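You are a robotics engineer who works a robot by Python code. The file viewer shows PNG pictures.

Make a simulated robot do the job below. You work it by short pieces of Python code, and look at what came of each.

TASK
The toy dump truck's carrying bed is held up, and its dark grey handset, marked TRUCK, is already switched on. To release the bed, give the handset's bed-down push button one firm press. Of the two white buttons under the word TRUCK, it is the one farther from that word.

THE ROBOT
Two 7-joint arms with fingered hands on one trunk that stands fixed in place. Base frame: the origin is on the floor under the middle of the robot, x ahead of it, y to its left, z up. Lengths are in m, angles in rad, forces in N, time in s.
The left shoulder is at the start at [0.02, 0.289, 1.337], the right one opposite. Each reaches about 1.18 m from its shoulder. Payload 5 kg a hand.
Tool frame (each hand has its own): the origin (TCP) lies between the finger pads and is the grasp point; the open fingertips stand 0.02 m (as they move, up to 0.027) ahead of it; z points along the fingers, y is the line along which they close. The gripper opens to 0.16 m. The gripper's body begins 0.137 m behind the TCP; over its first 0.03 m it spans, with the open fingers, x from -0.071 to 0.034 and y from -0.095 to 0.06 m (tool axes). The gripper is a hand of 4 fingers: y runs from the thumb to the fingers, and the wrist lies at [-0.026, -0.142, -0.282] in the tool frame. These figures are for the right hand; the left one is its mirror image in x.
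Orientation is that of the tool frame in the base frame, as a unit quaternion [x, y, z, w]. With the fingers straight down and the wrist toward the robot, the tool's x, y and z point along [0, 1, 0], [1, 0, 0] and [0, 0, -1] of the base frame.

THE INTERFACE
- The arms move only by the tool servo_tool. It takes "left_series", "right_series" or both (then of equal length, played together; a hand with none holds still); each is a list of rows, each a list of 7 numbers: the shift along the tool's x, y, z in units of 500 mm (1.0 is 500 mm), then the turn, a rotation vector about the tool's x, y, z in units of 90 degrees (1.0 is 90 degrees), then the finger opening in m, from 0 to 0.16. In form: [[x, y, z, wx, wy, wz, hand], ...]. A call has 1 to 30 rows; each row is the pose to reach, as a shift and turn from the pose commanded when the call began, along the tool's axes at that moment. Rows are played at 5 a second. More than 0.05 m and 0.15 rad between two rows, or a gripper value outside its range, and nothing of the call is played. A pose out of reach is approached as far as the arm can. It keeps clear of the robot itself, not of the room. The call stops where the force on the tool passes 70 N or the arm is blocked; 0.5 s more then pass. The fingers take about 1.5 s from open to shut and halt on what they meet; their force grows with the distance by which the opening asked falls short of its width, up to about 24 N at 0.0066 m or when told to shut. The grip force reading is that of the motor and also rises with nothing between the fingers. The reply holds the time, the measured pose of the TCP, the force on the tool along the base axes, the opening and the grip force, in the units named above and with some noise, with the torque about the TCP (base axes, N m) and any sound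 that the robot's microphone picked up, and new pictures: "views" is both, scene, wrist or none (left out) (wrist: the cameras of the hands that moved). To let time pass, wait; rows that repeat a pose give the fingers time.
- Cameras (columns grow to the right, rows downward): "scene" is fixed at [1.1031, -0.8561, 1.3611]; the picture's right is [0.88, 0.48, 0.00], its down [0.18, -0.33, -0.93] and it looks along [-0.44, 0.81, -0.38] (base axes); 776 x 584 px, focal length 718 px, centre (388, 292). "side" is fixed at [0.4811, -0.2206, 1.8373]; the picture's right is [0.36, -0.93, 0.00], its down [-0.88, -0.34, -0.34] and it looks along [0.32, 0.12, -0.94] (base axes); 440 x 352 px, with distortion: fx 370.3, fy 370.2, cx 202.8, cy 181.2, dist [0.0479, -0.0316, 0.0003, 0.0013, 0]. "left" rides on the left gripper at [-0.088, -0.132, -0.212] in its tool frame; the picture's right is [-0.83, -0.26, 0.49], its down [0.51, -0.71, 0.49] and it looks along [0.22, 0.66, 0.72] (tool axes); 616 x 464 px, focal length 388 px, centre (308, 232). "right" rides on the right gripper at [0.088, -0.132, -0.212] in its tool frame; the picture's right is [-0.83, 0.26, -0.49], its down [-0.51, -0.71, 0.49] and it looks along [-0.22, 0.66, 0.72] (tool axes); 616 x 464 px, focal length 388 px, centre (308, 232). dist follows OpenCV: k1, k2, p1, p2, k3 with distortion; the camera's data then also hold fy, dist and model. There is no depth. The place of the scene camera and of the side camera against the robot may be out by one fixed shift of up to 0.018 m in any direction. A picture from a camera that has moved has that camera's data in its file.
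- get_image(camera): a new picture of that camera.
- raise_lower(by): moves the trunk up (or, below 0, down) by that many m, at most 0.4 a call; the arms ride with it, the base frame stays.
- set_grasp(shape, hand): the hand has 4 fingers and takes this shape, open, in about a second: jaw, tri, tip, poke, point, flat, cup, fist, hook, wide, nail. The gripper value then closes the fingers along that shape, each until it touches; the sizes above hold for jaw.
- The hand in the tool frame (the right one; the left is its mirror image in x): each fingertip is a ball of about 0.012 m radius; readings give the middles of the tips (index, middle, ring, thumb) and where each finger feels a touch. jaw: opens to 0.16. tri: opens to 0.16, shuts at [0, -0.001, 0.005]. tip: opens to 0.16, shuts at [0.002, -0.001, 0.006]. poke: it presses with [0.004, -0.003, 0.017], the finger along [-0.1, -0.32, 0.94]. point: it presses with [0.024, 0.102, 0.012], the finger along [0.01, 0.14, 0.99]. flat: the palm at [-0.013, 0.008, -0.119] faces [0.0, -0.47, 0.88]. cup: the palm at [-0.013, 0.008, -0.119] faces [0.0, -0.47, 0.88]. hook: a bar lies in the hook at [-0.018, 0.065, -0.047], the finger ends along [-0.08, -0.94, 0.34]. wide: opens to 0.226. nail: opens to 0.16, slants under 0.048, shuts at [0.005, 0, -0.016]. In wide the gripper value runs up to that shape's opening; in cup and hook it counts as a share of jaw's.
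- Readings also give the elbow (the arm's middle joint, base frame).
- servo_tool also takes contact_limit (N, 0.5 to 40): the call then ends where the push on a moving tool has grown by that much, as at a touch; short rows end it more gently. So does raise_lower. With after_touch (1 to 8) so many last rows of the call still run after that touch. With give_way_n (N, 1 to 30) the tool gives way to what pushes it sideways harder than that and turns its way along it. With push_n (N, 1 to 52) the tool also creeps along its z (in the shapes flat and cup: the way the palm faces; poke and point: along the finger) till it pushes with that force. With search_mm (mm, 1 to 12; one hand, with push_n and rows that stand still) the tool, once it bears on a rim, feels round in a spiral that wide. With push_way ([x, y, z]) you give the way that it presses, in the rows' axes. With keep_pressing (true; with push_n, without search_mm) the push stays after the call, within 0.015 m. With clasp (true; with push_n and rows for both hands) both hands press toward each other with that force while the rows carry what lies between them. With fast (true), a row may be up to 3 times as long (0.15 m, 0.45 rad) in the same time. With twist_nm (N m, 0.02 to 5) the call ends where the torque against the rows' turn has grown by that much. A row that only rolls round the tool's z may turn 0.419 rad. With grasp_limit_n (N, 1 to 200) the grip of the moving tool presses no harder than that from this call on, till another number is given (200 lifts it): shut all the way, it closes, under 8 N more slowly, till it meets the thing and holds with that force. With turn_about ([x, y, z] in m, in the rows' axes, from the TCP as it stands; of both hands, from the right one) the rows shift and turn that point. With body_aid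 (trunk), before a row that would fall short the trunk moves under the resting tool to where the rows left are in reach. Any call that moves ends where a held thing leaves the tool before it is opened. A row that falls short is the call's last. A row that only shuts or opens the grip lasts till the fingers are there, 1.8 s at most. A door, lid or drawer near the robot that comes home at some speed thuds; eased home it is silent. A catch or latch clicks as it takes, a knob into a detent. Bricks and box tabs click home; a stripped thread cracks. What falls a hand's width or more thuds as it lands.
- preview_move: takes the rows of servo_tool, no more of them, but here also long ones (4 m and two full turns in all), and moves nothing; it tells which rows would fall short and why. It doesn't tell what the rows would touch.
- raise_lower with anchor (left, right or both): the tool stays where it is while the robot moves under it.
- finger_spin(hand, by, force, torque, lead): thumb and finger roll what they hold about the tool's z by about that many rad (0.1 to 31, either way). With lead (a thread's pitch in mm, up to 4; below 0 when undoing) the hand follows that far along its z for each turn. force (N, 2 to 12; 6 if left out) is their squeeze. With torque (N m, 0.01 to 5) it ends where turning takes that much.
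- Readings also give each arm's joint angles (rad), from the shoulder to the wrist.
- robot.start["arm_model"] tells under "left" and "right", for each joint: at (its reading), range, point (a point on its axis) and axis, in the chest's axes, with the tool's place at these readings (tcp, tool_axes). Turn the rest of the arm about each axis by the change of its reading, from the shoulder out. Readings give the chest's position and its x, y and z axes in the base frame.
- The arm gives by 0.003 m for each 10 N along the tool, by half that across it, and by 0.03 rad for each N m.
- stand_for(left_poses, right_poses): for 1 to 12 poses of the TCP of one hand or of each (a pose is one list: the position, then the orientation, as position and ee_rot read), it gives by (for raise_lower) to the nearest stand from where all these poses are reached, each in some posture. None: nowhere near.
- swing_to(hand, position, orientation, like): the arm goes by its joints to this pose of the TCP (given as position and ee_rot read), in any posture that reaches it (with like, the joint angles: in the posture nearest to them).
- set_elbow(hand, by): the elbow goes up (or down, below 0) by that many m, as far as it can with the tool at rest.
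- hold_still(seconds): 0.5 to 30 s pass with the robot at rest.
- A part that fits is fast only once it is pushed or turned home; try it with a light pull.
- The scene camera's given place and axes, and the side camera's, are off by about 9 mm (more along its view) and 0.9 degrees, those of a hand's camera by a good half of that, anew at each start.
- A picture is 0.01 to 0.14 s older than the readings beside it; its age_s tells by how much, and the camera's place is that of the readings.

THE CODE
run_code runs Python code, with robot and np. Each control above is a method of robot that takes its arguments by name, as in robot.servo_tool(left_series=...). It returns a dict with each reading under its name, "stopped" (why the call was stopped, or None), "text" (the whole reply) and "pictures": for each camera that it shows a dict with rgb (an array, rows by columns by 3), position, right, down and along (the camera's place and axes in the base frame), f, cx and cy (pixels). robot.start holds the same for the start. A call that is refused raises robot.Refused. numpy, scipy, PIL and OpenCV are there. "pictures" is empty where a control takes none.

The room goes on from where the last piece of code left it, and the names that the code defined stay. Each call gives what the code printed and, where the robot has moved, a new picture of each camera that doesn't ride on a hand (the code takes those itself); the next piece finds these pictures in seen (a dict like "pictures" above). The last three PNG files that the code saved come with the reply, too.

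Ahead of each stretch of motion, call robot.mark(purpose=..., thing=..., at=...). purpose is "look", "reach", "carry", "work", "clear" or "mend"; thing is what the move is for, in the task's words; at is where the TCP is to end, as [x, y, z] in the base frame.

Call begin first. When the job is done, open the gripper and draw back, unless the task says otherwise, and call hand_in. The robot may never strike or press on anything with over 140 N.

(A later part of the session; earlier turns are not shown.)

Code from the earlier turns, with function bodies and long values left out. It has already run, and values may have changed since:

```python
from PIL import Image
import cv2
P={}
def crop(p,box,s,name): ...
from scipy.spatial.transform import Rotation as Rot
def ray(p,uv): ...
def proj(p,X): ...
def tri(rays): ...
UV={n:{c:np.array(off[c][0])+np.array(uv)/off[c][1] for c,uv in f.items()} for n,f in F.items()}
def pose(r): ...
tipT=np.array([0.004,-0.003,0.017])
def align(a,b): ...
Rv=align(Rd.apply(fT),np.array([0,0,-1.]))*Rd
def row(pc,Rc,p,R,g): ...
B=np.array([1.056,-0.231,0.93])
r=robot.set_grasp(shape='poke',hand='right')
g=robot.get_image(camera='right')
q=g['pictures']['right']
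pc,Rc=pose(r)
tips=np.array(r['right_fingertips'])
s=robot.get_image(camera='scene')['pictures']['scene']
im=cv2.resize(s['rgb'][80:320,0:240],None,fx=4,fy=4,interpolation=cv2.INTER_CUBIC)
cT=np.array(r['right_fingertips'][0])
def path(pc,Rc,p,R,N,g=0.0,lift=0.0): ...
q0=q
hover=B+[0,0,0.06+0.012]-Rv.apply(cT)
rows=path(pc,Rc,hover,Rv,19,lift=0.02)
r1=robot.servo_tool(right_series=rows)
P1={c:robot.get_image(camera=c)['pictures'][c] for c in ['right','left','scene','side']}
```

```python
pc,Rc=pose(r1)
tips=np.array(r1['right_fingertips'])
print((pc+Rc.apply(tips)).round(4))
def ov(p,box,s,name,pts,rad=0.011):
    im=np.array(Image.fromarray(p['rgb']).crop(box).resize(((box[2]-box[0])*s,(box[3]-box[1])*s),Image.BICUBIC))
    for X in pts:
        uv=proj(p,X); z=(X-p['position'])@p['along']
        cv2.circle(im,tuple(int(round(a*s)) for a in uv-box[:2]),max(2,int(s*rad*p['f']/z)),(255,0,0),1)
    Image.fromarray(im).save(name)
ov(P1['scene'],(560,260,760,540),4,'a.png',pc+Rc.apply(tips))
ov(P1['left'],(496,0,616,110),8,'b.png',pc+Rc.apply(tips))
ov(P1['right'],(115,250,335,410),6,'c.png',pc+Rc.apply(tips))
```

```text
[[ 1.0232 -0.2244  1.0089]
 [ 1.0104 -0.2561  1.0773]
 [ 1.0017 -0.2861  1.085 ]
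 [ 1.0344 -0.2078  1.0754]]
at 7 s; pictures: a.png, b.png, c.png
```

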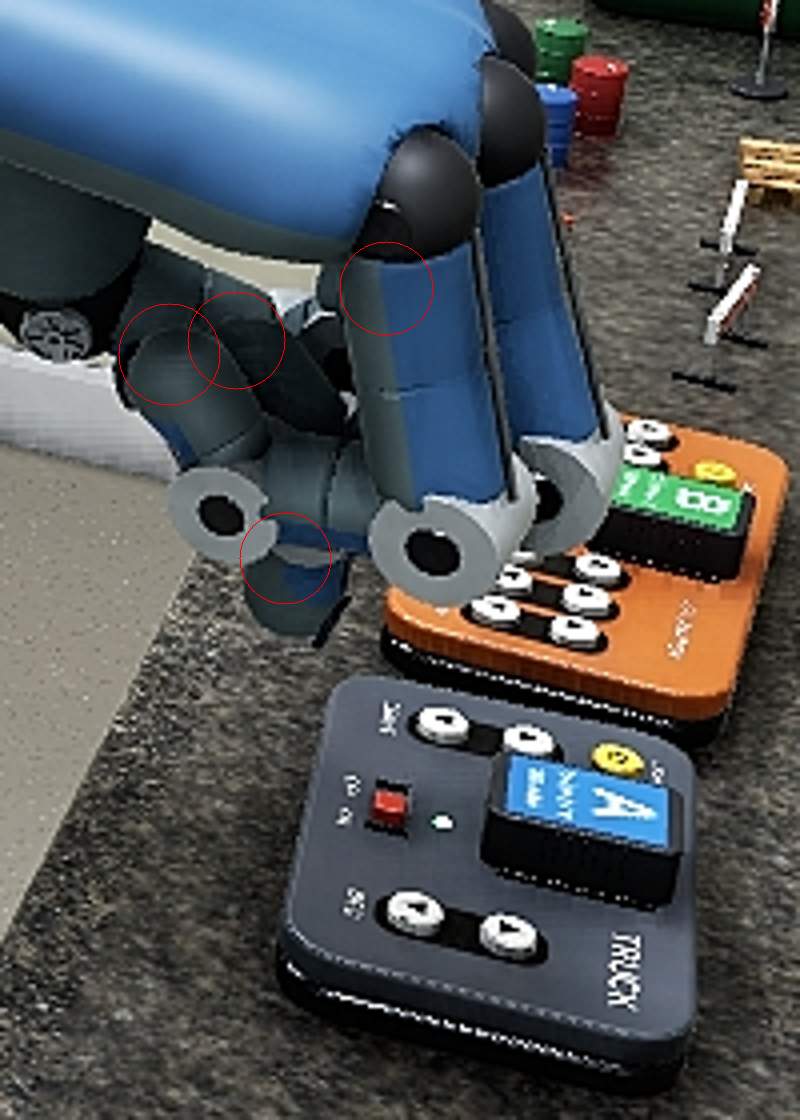

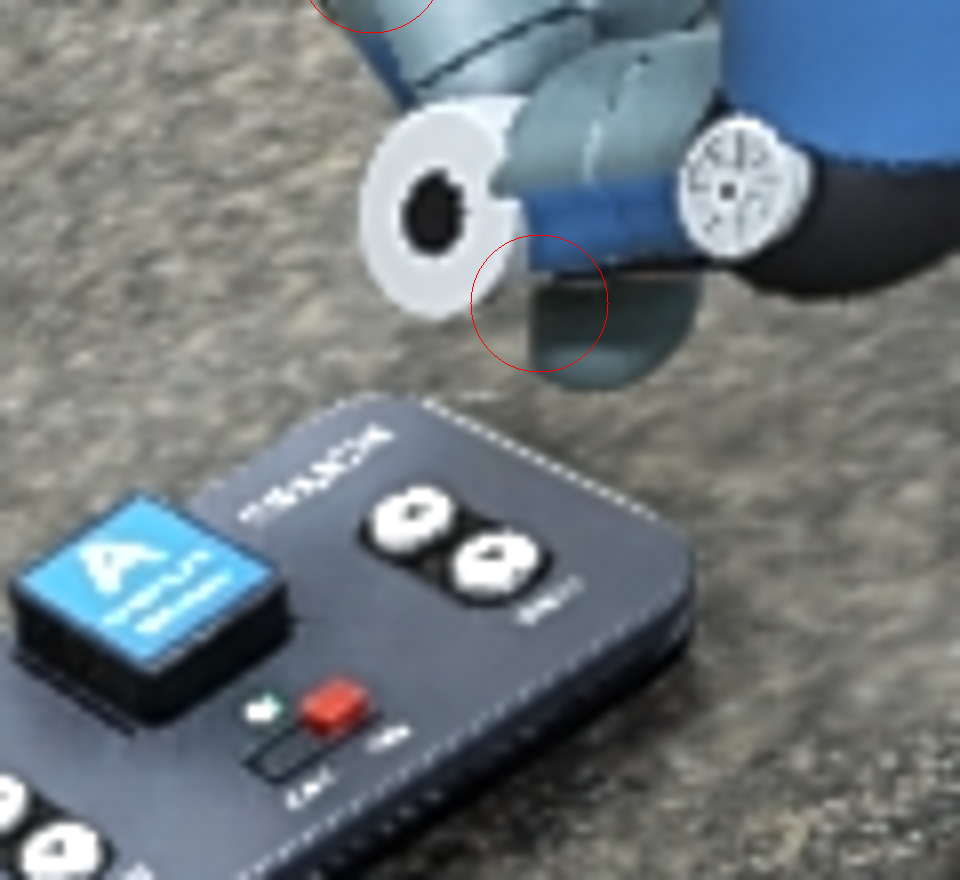

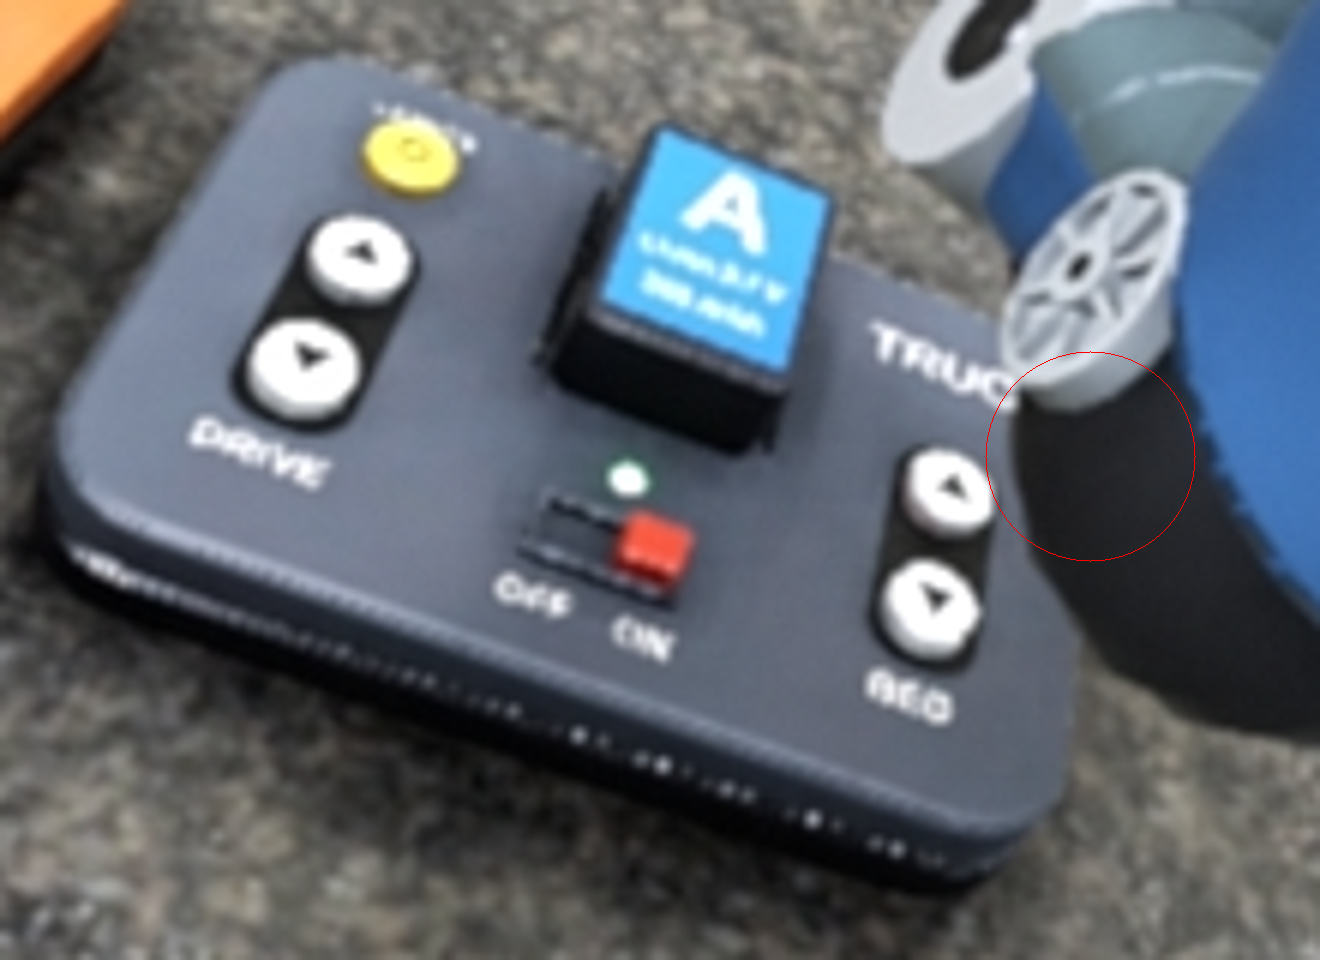

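```python
from scipy.optimize import least_squares
F1={'down':(932,604),'up':(949,488),'dback':(305,363),'dfwd':(361,254),'horn':(412,153),'bat':(717,248)}
UV1={n:np.array([115,250])+np.array(v)/6 for n,v in F1.items()}
for n in F1:
    print(n,*tri([ray(P['right'],UV[n]['right']),ray(P1['right'],UV1[n])]),*tri([ray(P['left'],UV[n]['left']),ray(P1['right'],UV1[n])]))
def adj(p,x):
    M=np.array([p['right'],p['down'],p['along']]).T
    M2=M@Rot.from_rotvec(x[3:]).as_matrix()
    o=dict(p); o['position']=p['position']+M@x[:3]; o['right'],o['down'],o['along']=M2.T
    return o
names=list(F1); cams=['scene','side','left','right']
obs=[(c,P[c],n,UV[n][c],0.6) for n in names for c in cams]+[('right',P1['right'],n,UV1[n],1.0) for n in names]
pA,RA=pose(r); tA=pA+RA.apply(np.array(r['right_fingertips']))
known=[('right',q0,tA[0],np.array([621,592])/2,1.5),('right',q0,tA[1],np.array([795,580])/2,3),('right',q0,tA[2],np.array([916,632])/2,3),
       ('scene',s,tA[0],np.array([345,742])/4+[0,80],2.0)]
def res(x):
    C={c:x[6*i:6*i+6] for i,c in enumerate(cams)}; X={n:x[24+3*i:27+3*i] for i,n in enumerate(names)}
    o=[]
    for c,p,n,uv,sg in obs: o+=list((proj(adj(p,C[c]),X[n])-uv)/sg)
    for c,p,Xk,uv,sg in known: o+=list((proj(adj(p,C[c]),Xk)-uv)/sg)
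    for c in cams:
        sp,sr=(0.009,0.009) if c in('scene','side') else (0.003,0.005)
        o+=list(C[c][:3]/sp)+list(C[c][3:]/sr)
    return np.array(o)
x0=np.concatenate([np.zeros(24)]+[tri([ray(P[c],UV[n][c]) for c in cams])[0] for n in names])
sol=least_squares(res,x0); cov=np.linalg.inv(sol.jac.T@sol.jac); sd=np.sqrt(np.diag(cov))
print(sol.cost)
for i,c in enumerate(cams): print(c,sol.x[6*i:6*i+6].round(4))
for i,n in enumerate(names): print(n,sol.x[24+3*i:27+3*i].round(4),sd[24+3*i:27+3*i].round(4))
C={c:sol.x[6*i:6*i+6] for i,c in enumerate(cams)}
tipuv={'scene':np.array([560,260])+np.array([294,590])/4,'left':np.array([496,0])+np.array([606,315])/8}
print(tri([ray(adj(P1[c],C[c]),tipuv[c]) for c in tipuv]), pc+Rc.apply(tips[0]))
```

```text
down [ 1.06873734 -0.23344487  0.93101976] [np.float64(1.1), np.float64(1.1)] [ 1.04312714 -0.22675389  0.95011184] [np.float64(5.1), np.float64(5.1)]
up [ 1.089914   -0.23165822  0.93101769] [np.float64(1.0), np.float64(1.0)] [ 1.05932932 -0.22391125  0.95355949] [np.float64(4.8), np.float64(4.8)]
dback [ 1.06291883 -0.14421093  0.9311022 ] [np.float64(1.6), np.float64(1.6)] [ 1.04392442 -0.14478064  0.94324562] [np.float64(5.2), np.float64(5.2)]
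dfwd [ 1.08433267 -0.14279591  0.93115962] [np.float64(1.5), np.float64(1.5)] [ 1.06260463 -0.14340547  0.94473402] [np.float64(5.1), np.float64(5.1)]
horn [ 1.10901193 -0.14112508  0.92907177] [np.float64(1.6), np.float64(1.6)] [ 1.08220524 -0.14193975  0.9463027 ] [np.float64(4.7), np.float64(4.7)]
bat [ 1.1018636  -0.1859767   0.94313079] [np.float64(0.8), np.float64(0.8)] [ 1.07191484 -0.18304572  0.96285195] [np.float64(4.8), np.float64(4.8)]
6.808764548458116
scene [-0.0032 -0.0015  0.0009  0.0049  0.0025 -0.0015]
side [ 0.0057 -0.0007 -0.0034  0.0018  0.0065  0.0011]
left [-0.0036 -0.0015  0.0016  0.0009 -0.0074 -0.0047]
right [-0.0001  0.0024 -0.0012  0.0026 -0.0033 -0.0042]
down [ 1.0628 -0.2314  0.9332] [0.0029 0.0014 0.0028]
up [ 1.0834 -0.2297  0.9334] [0.003  0.0014 0.0029]
dback [ 1.0563 -0.1434  0.933 ] [0.0031 0.0012 0.0031]
dfwd [ 1.0769 -0.1419  0.9337] [0.0032 0.0012 0.0031]
horn [ 1.0985 -0.1407  0.9338] [0.0033 0.0012 0.0031]
bat [ 1.0941 -0.1848  0.9462] [0.0032 0.0013 0.0029]
(array([ 1.02427386, -0.22513007,  1.00724515]), [np.float64(0.3), np.float64(0.3)]) [ 1.02315111 -0.22437069  1.00886661]
at 7 s; pictures: none, as the robot has not moved
```

```python
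B=sol.x[24:27].copy()
tgt=B+[0,0,0.011+0.022]-Rv.apply(cT)
rows=path(pc,Rc,tgt,Rv,8,g=0.16)
robot.mark(purpose="reach",thing="bed-down push button of the TRUCK handset",at=[float(x) for x in tgt])
r2=robot.servo_tool(right_series=rows)
print(r2['text'],tgt)
pc,Rc=pose(r2); tips=np.array(r2['right_fingertips']); W=pc+Rc.apply(tips); print(W.round(4))
P2={c:robot.get_image(camera=c)['pictures'][c] for c in ['right','left','scene','side']}
ov(adj(P2['scene'],C['scene']),(610,390,750,540),6,'a.png',W[:1])
ov(adj(P2['left'],C['left']),(496,0,616,110),8,'b.png',W[:1])
ov(adj(P2['right'],C['right']),(165,220,385,400),5,'c.png',W[:1])
```

```text
clock: 8.6
left_position: [0.7398, 0.153, 1.1912]
left_ee_rot: [0.707, 0.707, 0.0, -0.002]
left_contact_force: [0.2, 0.5, -0.1]
left_ft_torque: [0.03, -0.03, -0.01]
left_finger_gap: 0.1597
left_finger_force: 0.2
left_shape: jaw
left_fingertips: [[-0.0115, 0.0908, 0.0046], [0.0196, 0.0923, 0.0063], [0.0478, 0.0932, 0.0001], [-0.0004, -0.0932, 0.0033]]
left_joint angles: [2.686, -0.333, -0.044, 1.791, 0.7, -0.29, -0.4]
left_elbow: [0.2351, 0.1476, 1.7002]
right_position: [1.0478, -0.2354, 0.968]
right_ee_rot: [0.699, 0.695, 0.151, 0.079]
right_contact_force: [-0.5, -0.3, -0.4]
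right_ft_torque: [0.03, -0.02, 0.02]
right_finger_gap: 0.0003
right_finger_force: 0.0
right_shape: poke
right_fingertips: [[0.0088, -0.0156, -0.0022], [-0.0158, -0.005, -0.0739], [-0.0447, -0.0104, -0.0869], [0.0316, 0.0165, -0.0595]]
right_joint angles: [1.82, 0.044, 0.106, 0.899, -0.279, 0.058, 0.251]
right_elbow: [0.462, -0.3068, 1.4165]
right joints allow a turn about the tool's z of: [0.873, -0.175]
trunk travel left (down, up): [-0.339, 0.351]
chest position: [0.0128, -0.0015, 1.3368]
chest axes: [[1.0, 0.0, -0.0093], [0.0, 1.0, 0.001], [0.0093, -0.001, 1.0]] [ 1.04656853 -0.23527251  0.96938083]
[[ 1.0322 -0.2265  0.966 ]
 [ 1.0195 -0.2584  1.0344]
 [ 1.0106 -0.2883  1.042 ]
 [ 1.044  -0.2102  1.0325]]
at 9 s; pictures: scene, side, a.png, b.png, c.png
```

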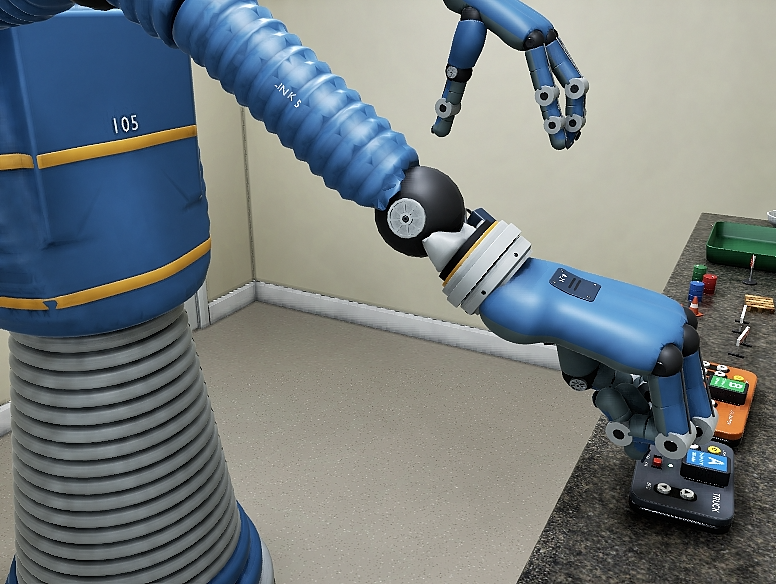

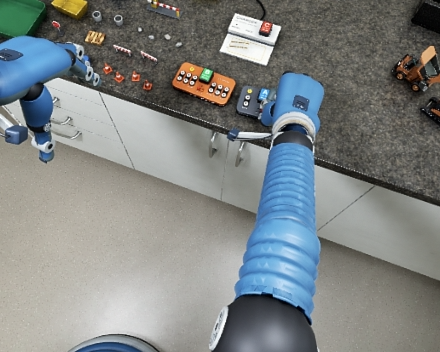

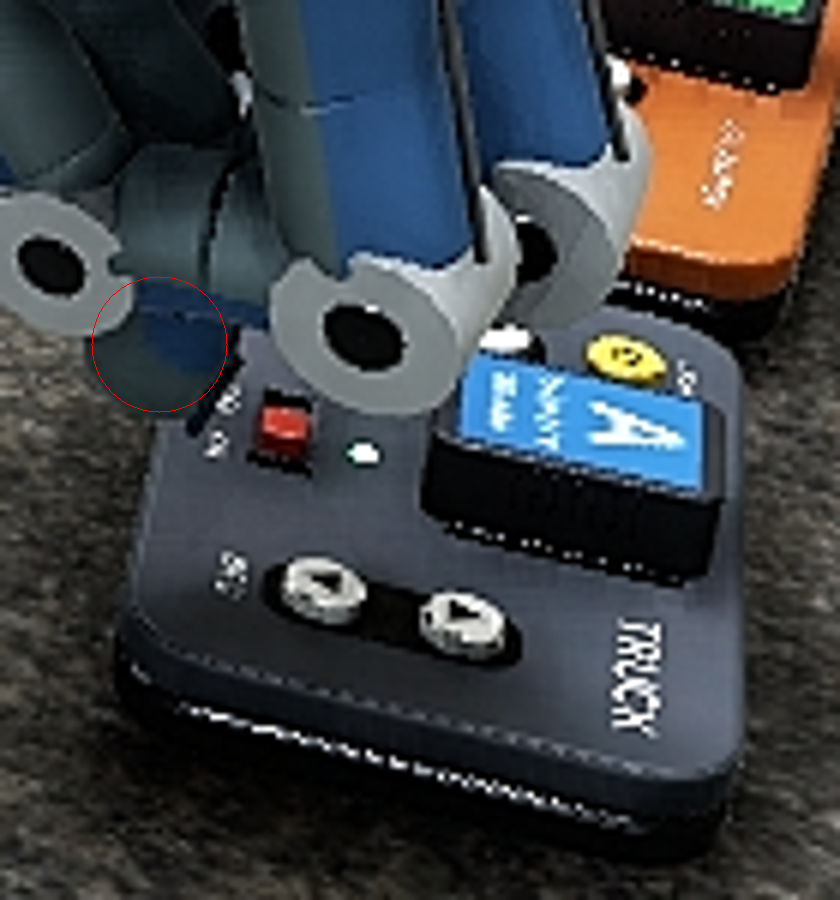

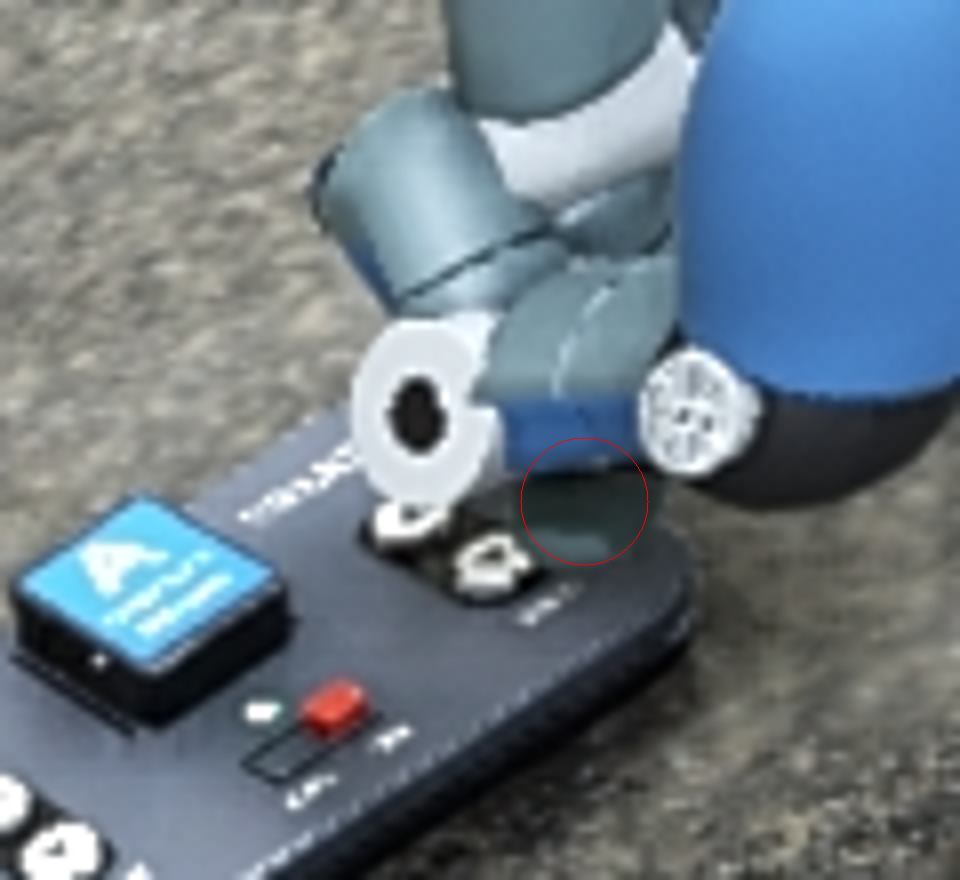

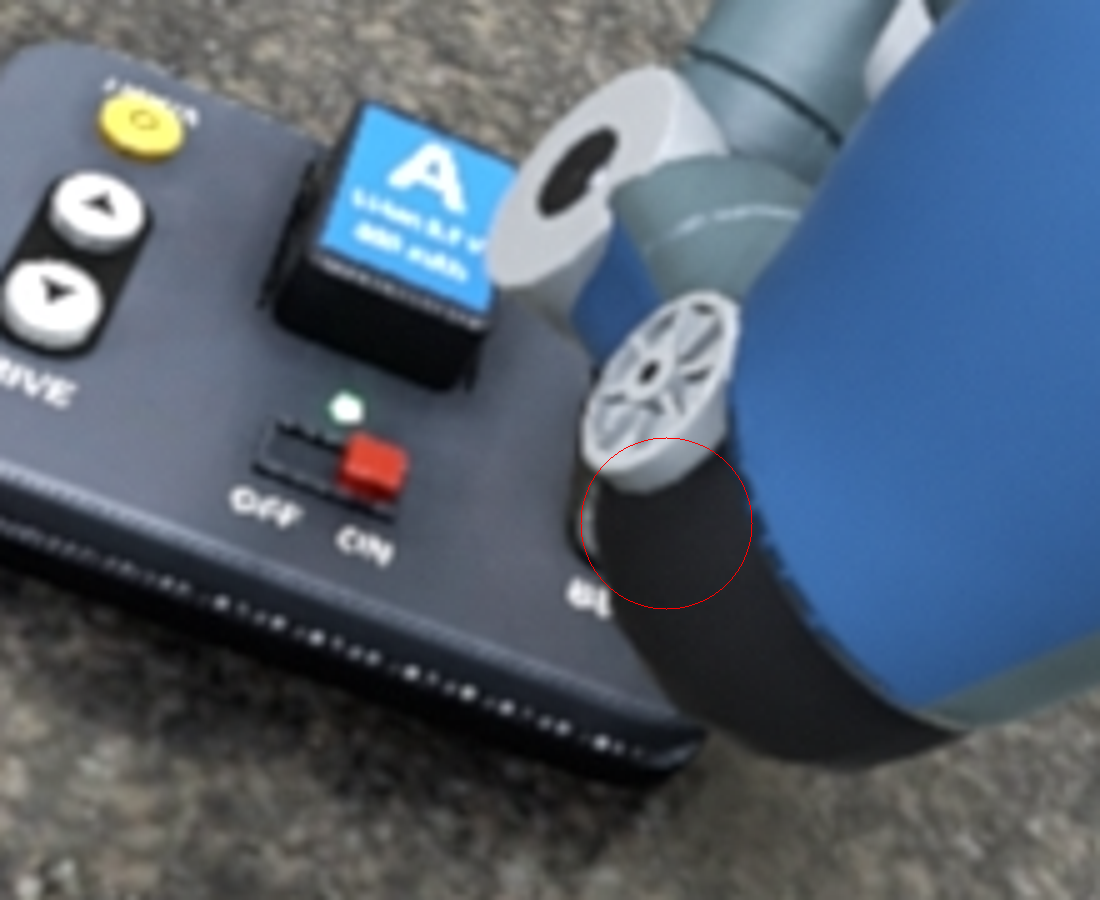

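```python
F2={'dback':(53,298),'dfwd':(99,206),'horn':(143,123)}
obs+=[('right',P2['right'],n,np.array([165,220])+np.array(v)/5,1.0) for n,v in F2.items()]
obs+=[('scene',P2['scene'],'down',np.array([610,390])+np.array([323,586])/6,0.6),('scene',P2['scene'],'up',np.array([610,390])+np.array([462,619])/6,0.6)]
p1,R1=pose(r1); t1=p1+R1.apply(tips[0]); t2=W[0]
known+=[('scene',P1['scene'],t1,np.array([560,260])+np.array([291,589])/4,1.2),('scene',P2['scene'],t2,np.array([610,390])+np.array([153,351])/6,1.2),
        ('left',P1['left'],t1,np.array([496,0])+np.array([604,318])/8,1.2),('left',P2['left'],t2,np.array([496,0])+np.array([586,500])/8,1.5)]
sol=least_squares(res,sol.x); cov=np.linalg.inv(sol.jac.T@sol.jac); sd=np.sqrt(np.diag(cov))
print(sol.cost)
for i,n in enumerate(names): print(n,sol.x[24+3*i:27+3*i].round(4),sd[24+3*i:27+3*i].round(4))
C={c:sol.x[6*i:6*i+6] for i,c in enumerate(cams)}
B=sol.x[24:27].copy()
sc=adj(P2['scene'],C['scene'])
o,d=ray(sc,np.array([610,390])+np.array([193,432])/6)
for y in [t2[1]-0.004,t2[1]-0.002,t2[1]]:
    print('nail rel',(o+d*(y-o[1])/d[1]-t2).round(4))
print('listed',(pc+Rc.apply(tipT)-t2).round(4))
im=np.array(Image.fromarray(sc['rgb']).crop((615,420,695,505)).resize((960,1020),Image.BICUBIC)).astype(float)
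im=(255*(im/255)**0.6).astype(np.uint8)
for X,rr in [(t2,0.011),(pc+Rc.apply(tipT),0.0005),(B,0.0005)]:
    uv=proj(sc,X); z=(X-sc['position'])@sc['along']
    cv2.circle(im,tuple(int(round(a*12)) for a in uv-[615,420]),int(12*rr*718/z),(255,0,0),1)
Image.fromarray(im).save('a.png')
crop(P2['side'],(380,30,440,110),10,'b.png')
```

```text
8.8715651625812
down [ 1.0626 -0.231   0.9345] [0.0008 0.0008 0.0009]
up [ 1.0831 -0.2294  0.9348] [0.0008 0.0008 0.0009]
dback [ 1.0561 -0.1433  0.9346] [0.001  0.0008 0.001 ]
dfwd [ 1.0766 -0.1417  0.9352] [0.001  0.0008 0.001 ]
horn [ 1.0982 -0.1405  0.9354] [0.0011 0.0008 0.001 ]
bat [ 1.0938 -0.1846  0.9476] [0.0009 0.0008 0.001 ]
nail rel [ 0.0075 -0.004  -0.0103]
nail rel [ 0.0073 -0.002  -0.0116]
nail rel [ 0.0071  0.     -0.0129]
listed [ 0.0181 -0.0031 -0.0145]
at 9 s; pictures: a.png, b.png
```

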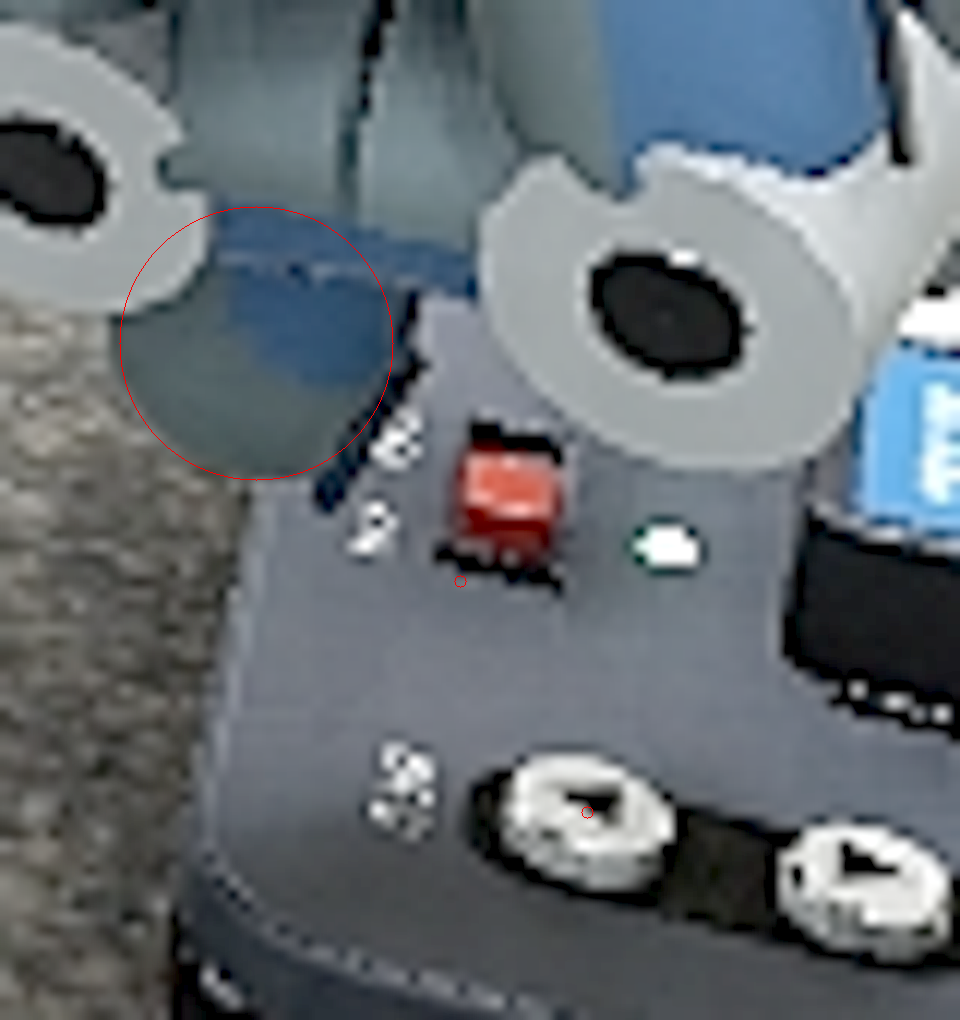

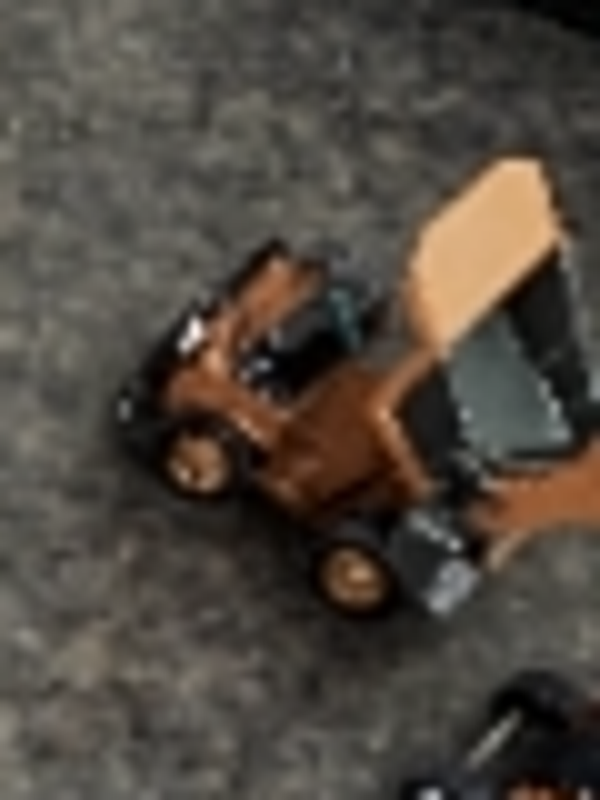

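```python
cT=tips[0].copy()
aim=B+[-0.003,0.0005,0.0125]
tgt=pc+(aim+[0,0,0.007]-t2)
rows=path(pc,Rc,tgt,Rc,5,g=0.16)
robot.mark(purpose="reach",thing="bed-down push button of the TRUCK handset",at=[float(x) for x in tgt])
r3=robot.servo_tool(right_series=rows)
print(r3['text'],tgt)
pc,Rc=pose(r3); tips=np.array(r3['right_fingertips']); W=pc+Rc.apply(tips); print(W.round(4),W[0]-aim)
P3={c:robot.get_image(camera=c)['pictures'][c] for c in ['right','left','scene','side']}
def ov2(p,box,s,name,pts,gam=0.7):
    im=np.array(Image.fromarray(p['rgb']).crop(box).resize(((box[2]-box[0])*s,(box[3]-box[1])*s),Image.BICUBIC)).astype(float)
    im=(255*(im/255)**gam).astype(np.uint8)
    for X,rr in pts:
        uv=proj(p,X); z=(X-p['position'])@p['along']
        cv2.circle(im,tuple(int(round(a*s)) for a in uv-box[:2]),max(2,int(s*rr*p['f']/z)),(255,0,0),1)
    Image.fromarray(im).save(name)
pts=[(W[0],0.011),(B,0.0005)]
ov2(adj(P3['scene'],C['scene']),(630,430,710,510),12,'a.png',pts)
ov2(adj(P3['left'],C['left']),(516,30,596,100),12,'b.png',pts)
ov2(adj(P3['right'],C['right']),(165,220,385,400),5,'c.png',pts)
```

```text
clock: 10.0
left_position: [0.7397, 0.1528, 1.1911]
left_ee_rot: [0.707, 0.707, 0.0, -0.002]
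left_contact_force: [-1.0, -0.3, -0.9]
left_ft_torque: [-0.02, 0.01, -0.03]
left_finger_gap: 0.1597
left_finger_force: 0.0
left_shape: jaw
left_fingertips: [[-0.0115, 0.0908, 0.0046], [0.0196, 0.0923, 0.0063], [0.0478, 0.0932, 0.0001], [-0.0004, -0.0932, 0.0033]]
left_joint angles: [2.688, -0.332, -0.044, 1.792, 0.7, -0.288, -0.4]
left_elbow: [0.2381, 0.1449, 1.7021]
right_position: [1.0741, -0.2395, 0.9559]
right_ee_rot: [0.696, 0.698, 0.15, 0.076]
right_contact_force: [0.1, -0.3, 0.4]
right_ft_torque: [0.0, -0.06, -0.03]
right_finger_gap: 0.0003
right_finger_force: 0.1
right_shape: poke
right_fingertips: [[0.0088, -0.0156, -0.0022], [-0.0158, -0.005, -0.0739], [-0.0447, -0.0104, -0.0869], [0.0316, 0.0165, -0.0595]]
right_joint angles: [1.705, 0.08, 0.227, 0.688, -0.335, -0.054, 0.187]
right_elbow: [0.467, -0.3172, 1.3677]
right joints allow a turn about the tool's z of: [0.698, 0.0]
trunk travel left (down, up): [-0.339, 0.351]
chest position: [0.013, -0.0016, 1.3368]
chest axes: [[1.0, -0.0001, -0.0095], [0.0001, 1.0, 0.0011], [0.0095, -0.0011, 1.0]] [ 1.0751462  -0.23941243  0.95606247]
[[ 1.0584 -0.2308  0.954 ]
 [ 1.0464 -0.2628  1.0224]
 [ 1.0377 -0.2928  1.03  ]
 [ 1.0704 -0.2145  1.0205]] [-0.00113665 -0.00022705  0.00693028]
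at 10 s; pictures: scene, side, a.png, b.png, c.png
```

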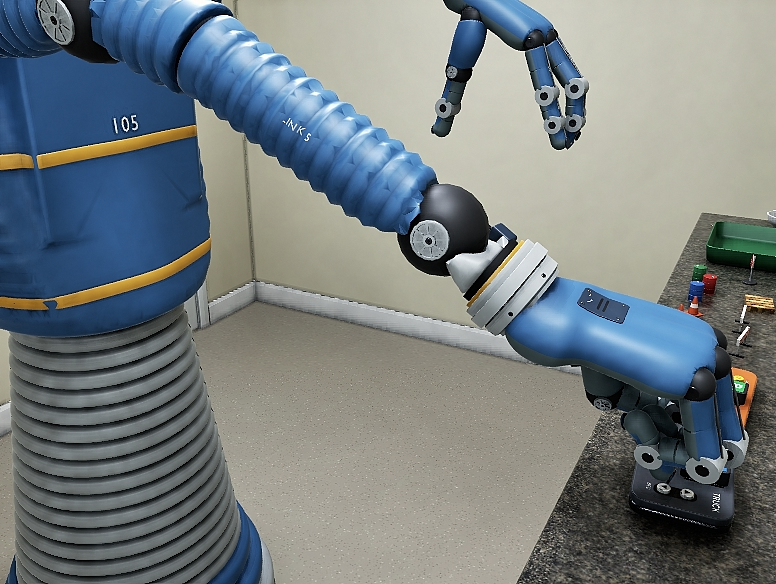

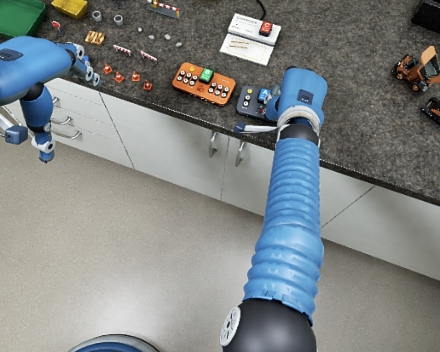

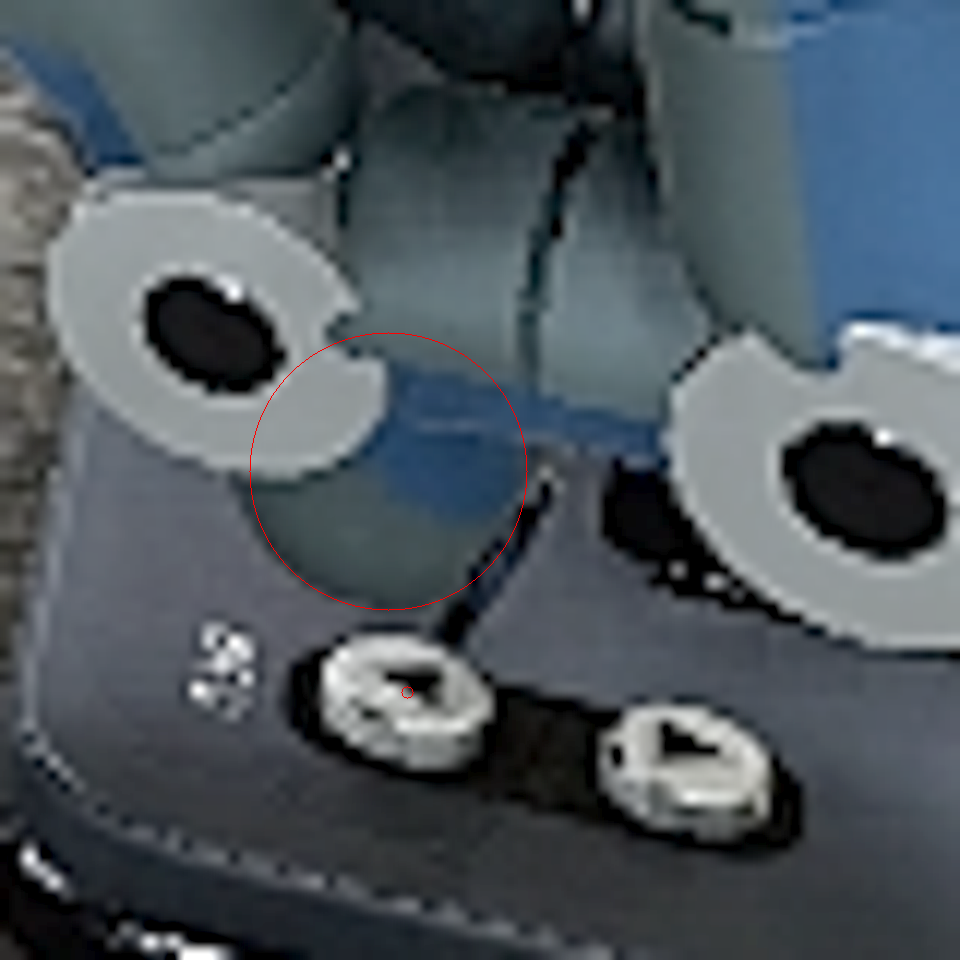

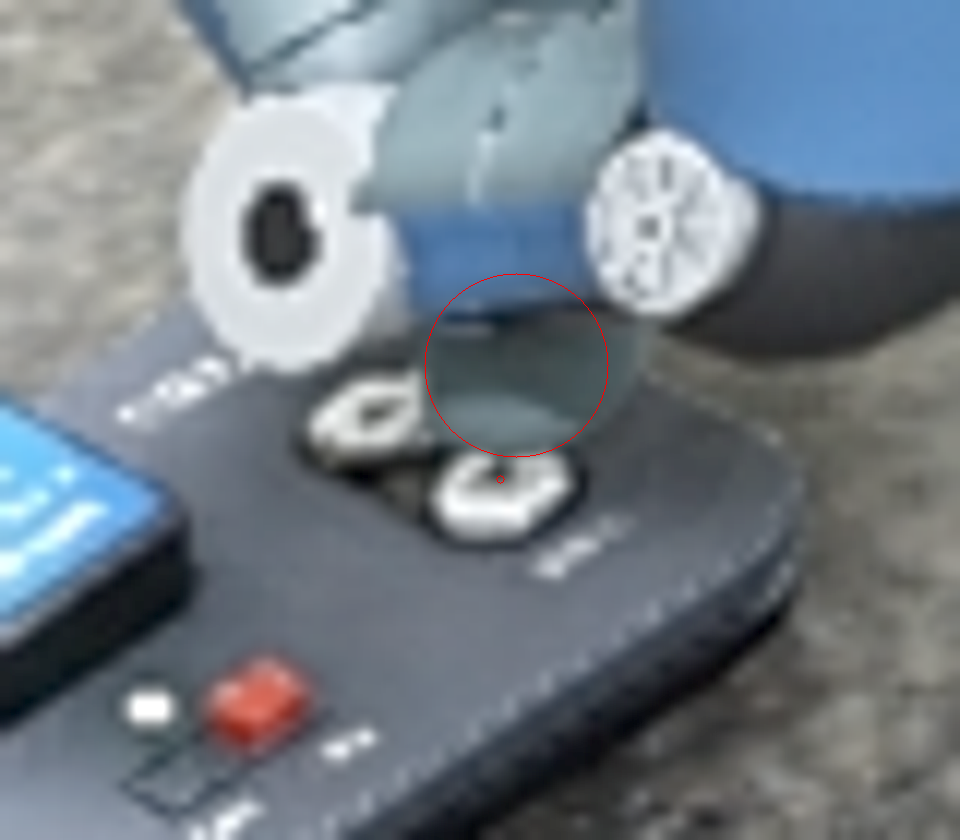

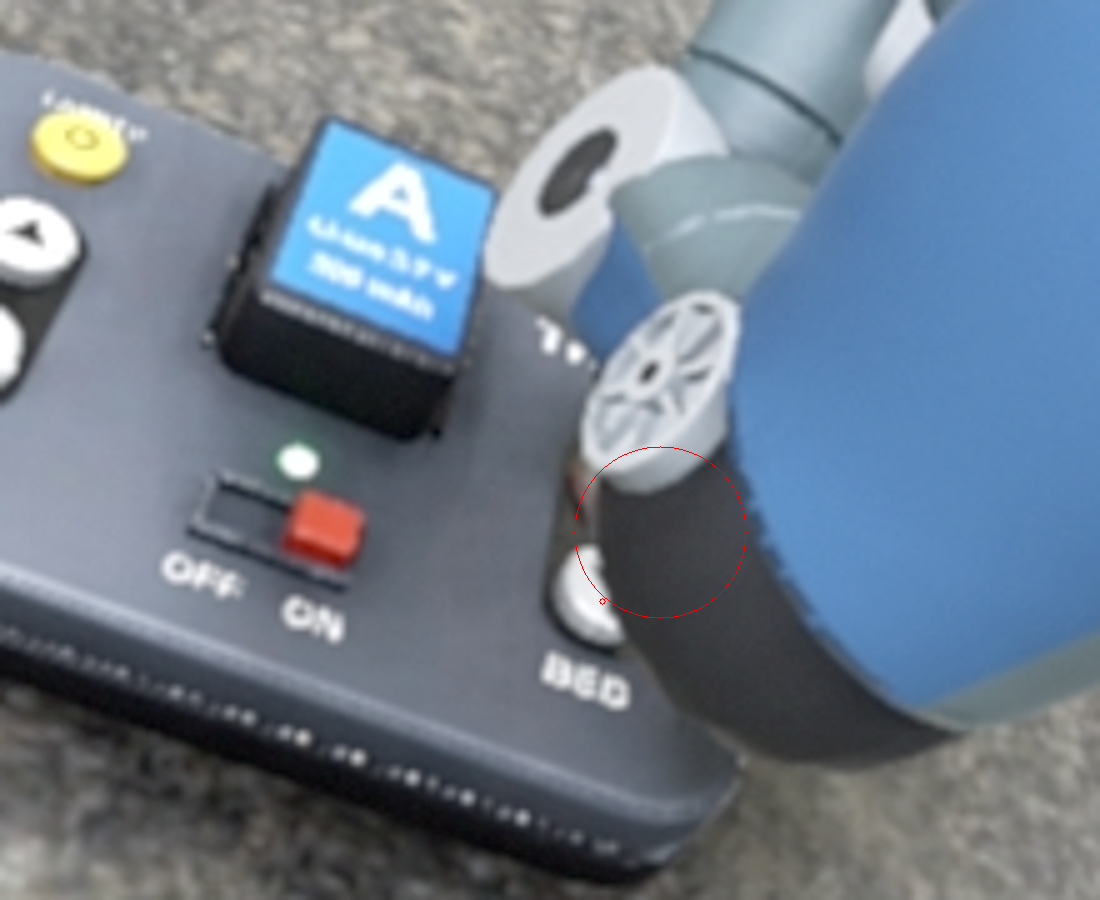

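```python
corr=np.array([0.0016,0.0007,0])
ds=[0.002,0.004]+list(np.arange(0.0052,0.0185,0.0012))
rows=[[float(x) for x in row(pc,Rc,pc+corr*min(1,(i+1)/2)-[0,0,d],Rc,0.16)] for i,d in enumerate(ds)]
pv=robot.preview_move(right_series=rows)['text']; print(pv)
assert 'every row is in reach' in pv
robot.mark(purpose="work",thing="bed-down push button of the TRUCK handset",at=[float(x) for x in pc+corr-[0,0,0.011]])
r4=robot.servo_tool(right_series=rows,contact_limit=9,views='scene')
p4,R4=pose(r4)
up=p4+[0,0,0.04]
robot.mark(purpose="clear",thing="bed-down push button of the TRUCK handset",at=[float(x) for x in up])
r5=robot.servo_tool(right_series=path(p4,R4,up,R4,4,g=0.16))
print(r4['text']); print(r5['text'])
W4=p4+R4.apply(np.array(r4['right_fingertips'])); print(W4[0],W4[0]-B)
ov2(adj(r4['pictures']['scene'],C['scene']),(630,430,710,510),12,'a.png',[(W4[0],0.011),(B,0.0005)])
P5={c:robot.get_image(camera=c)['pictures'][c] for c in ['right','side']}
Image.fromarray(np.hstack([np.array(Image.fromarray(p['side']['rgb']).crop((380,30,440,110)).resize((600,800),Image.BICUBIC)) for p in (P3,P5)])).save('b.png')
Image.fromarray(P5['right']['rgb']).resize((1232,928),Image.BICUBIC).save('c.png')
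```

```text
every row is in reach
right fingertips at the last pose, as now bent (base frame): [[1.061, -0.231, 0.935], [1.048, -0.262, 1.003], [1.039, -0.291, 1.011], [1.073, -0.214, 1.001]]
clock: 13.5
left_position: [0.7407, 0.152, 1.1897]
left_ee_rot: [0.707, 0.707, -0.001, -0.003]
left_contact_force: [-0.8, 0.4, -0.1]
left_ft_torque: [0.03, -0.03, 0.02]
left_finger_gap: 0.1597
left_finger_force: 0.1
left_shape: jaw
left_fingertips: [[-0.0115, 0.0908, 0.0046], [0.0196, 0.0923, 0.0063], [0.0478, 0.0932, 0.0001], [-0.0004, -0.0932, 0.0033]]
left_joint angles: [2.684, -0.333, -0.045, 1.789, 0.7, -0.291, -0.4]
left_elbow: [0.2366, 0.1494, 1.7016]
right_position: [1.0784, -0.2386, 0.9444]
right_ee_rot: [0.696, 0.698, 0.152, 0.077]
right_contact_force: [0.9, 0.0, 4.0]
right_ft_torque: [0.03, 0.02, 0.02]
right_finger_gap: 0.0003
right_finger_force: 0.1
right_shape: poke
right_fingertips: [[0.0073, -0.0084, 0.0008], [-0.0158, -0.005, -0.0739], [-0.0447, -0.0104, -0.0869], [0.0317, 0.0211, -0.0578]]
right_touch: [[0.0021, -0.0105, 0.0132], -, -, -]
right_joint angles: [1.662, 0.082, 0.257, 0.625, -0.342, -0.073, 0.168]
right_elbow: [0.467, -0.3163, 1.3457]
right joints allow a turn about the tool's z of: [0.524, 0.0]
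trunk travel left (down, up): [-0.339, 0.351]
chest position: [0.0124, -0.0013, 1.3368]
chest axes: [[1.0, 0.0001, -0.009], [-0.0001, 1.0, 0.0009], [0.009, -0.0009, 1.0]]
heard: click
stopped in row 14 (right hand): the force on the tool changed by as much as was asked; the commanded pose now lies on the row's line, as far along as the tool got
clock: 15.0
left_position: [0.7405, 0.1518, 1.1899]
left_ee_rot: [0.707, 0.707, -0.001, -0.003]
left_contact_force: [0.1, -0.2, 0.2]
left_ft_torque: [-0.02, 0.0, 0.03]
left_finger_gap: 0.1597
left_finger_force: 0.0
left_shape: jaw
left_fingertips: [[-0.0115, 0.0908, 0.0046], [0.0196, 0.0923, 0.0063], [0.0478, 0.0932, 0.0001], [-0.0004, -0.0932, 0.0033]]
left_joint angles: [2.686, -0.333, -0.044, 1.791, 0.7, -0.29, -0.4]
left_elbow: [0.2361, 0.1445, 1.7001]
right_position: [1.077, -0.2379, 0.9828]
right_ee_rot: [0.696, 0.697, 0.152, 0.077]
right_contact_force: [0.3, -0.3, -0.4]
right_ft_torque: [-0.02, 0.02, 0.01]
right_finger_gap: 0.0003
right_finger_force: 0.1
right_shape: poke
right_fingertips: [[0.0078, -0.0148, -0.0022], [-0.0158, -0.005, -0.0739], [-0.0447, -0.0104, -0.0869], [0.0309, 0.0179, -0.0584]]
right_joint angles: [1.751, 0.08, 0.218, 0.714, -0.328, -0.07, 0.19]
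right_elbow: [0.4633, -0.3191, 1.382]
right joints allow a turn about the tool's z of: [0.698, -0.175]
trunk travel left (down, up): [-0.339, 0.351]
chest position: [0.013, -0.0015, 1.3368]
chest axes: [[1.0, 0.0, -0.0095], [0.0, 1.0, 0.0011], [0.0095, -0.0011, 1.0]]
[ 1.07054971 -0.23113634  0.94172479] [ 0.00798069 -0.00010463  0.00719312]
at 15 s; pictures: scene, side, a.png, b.png, c.png
```

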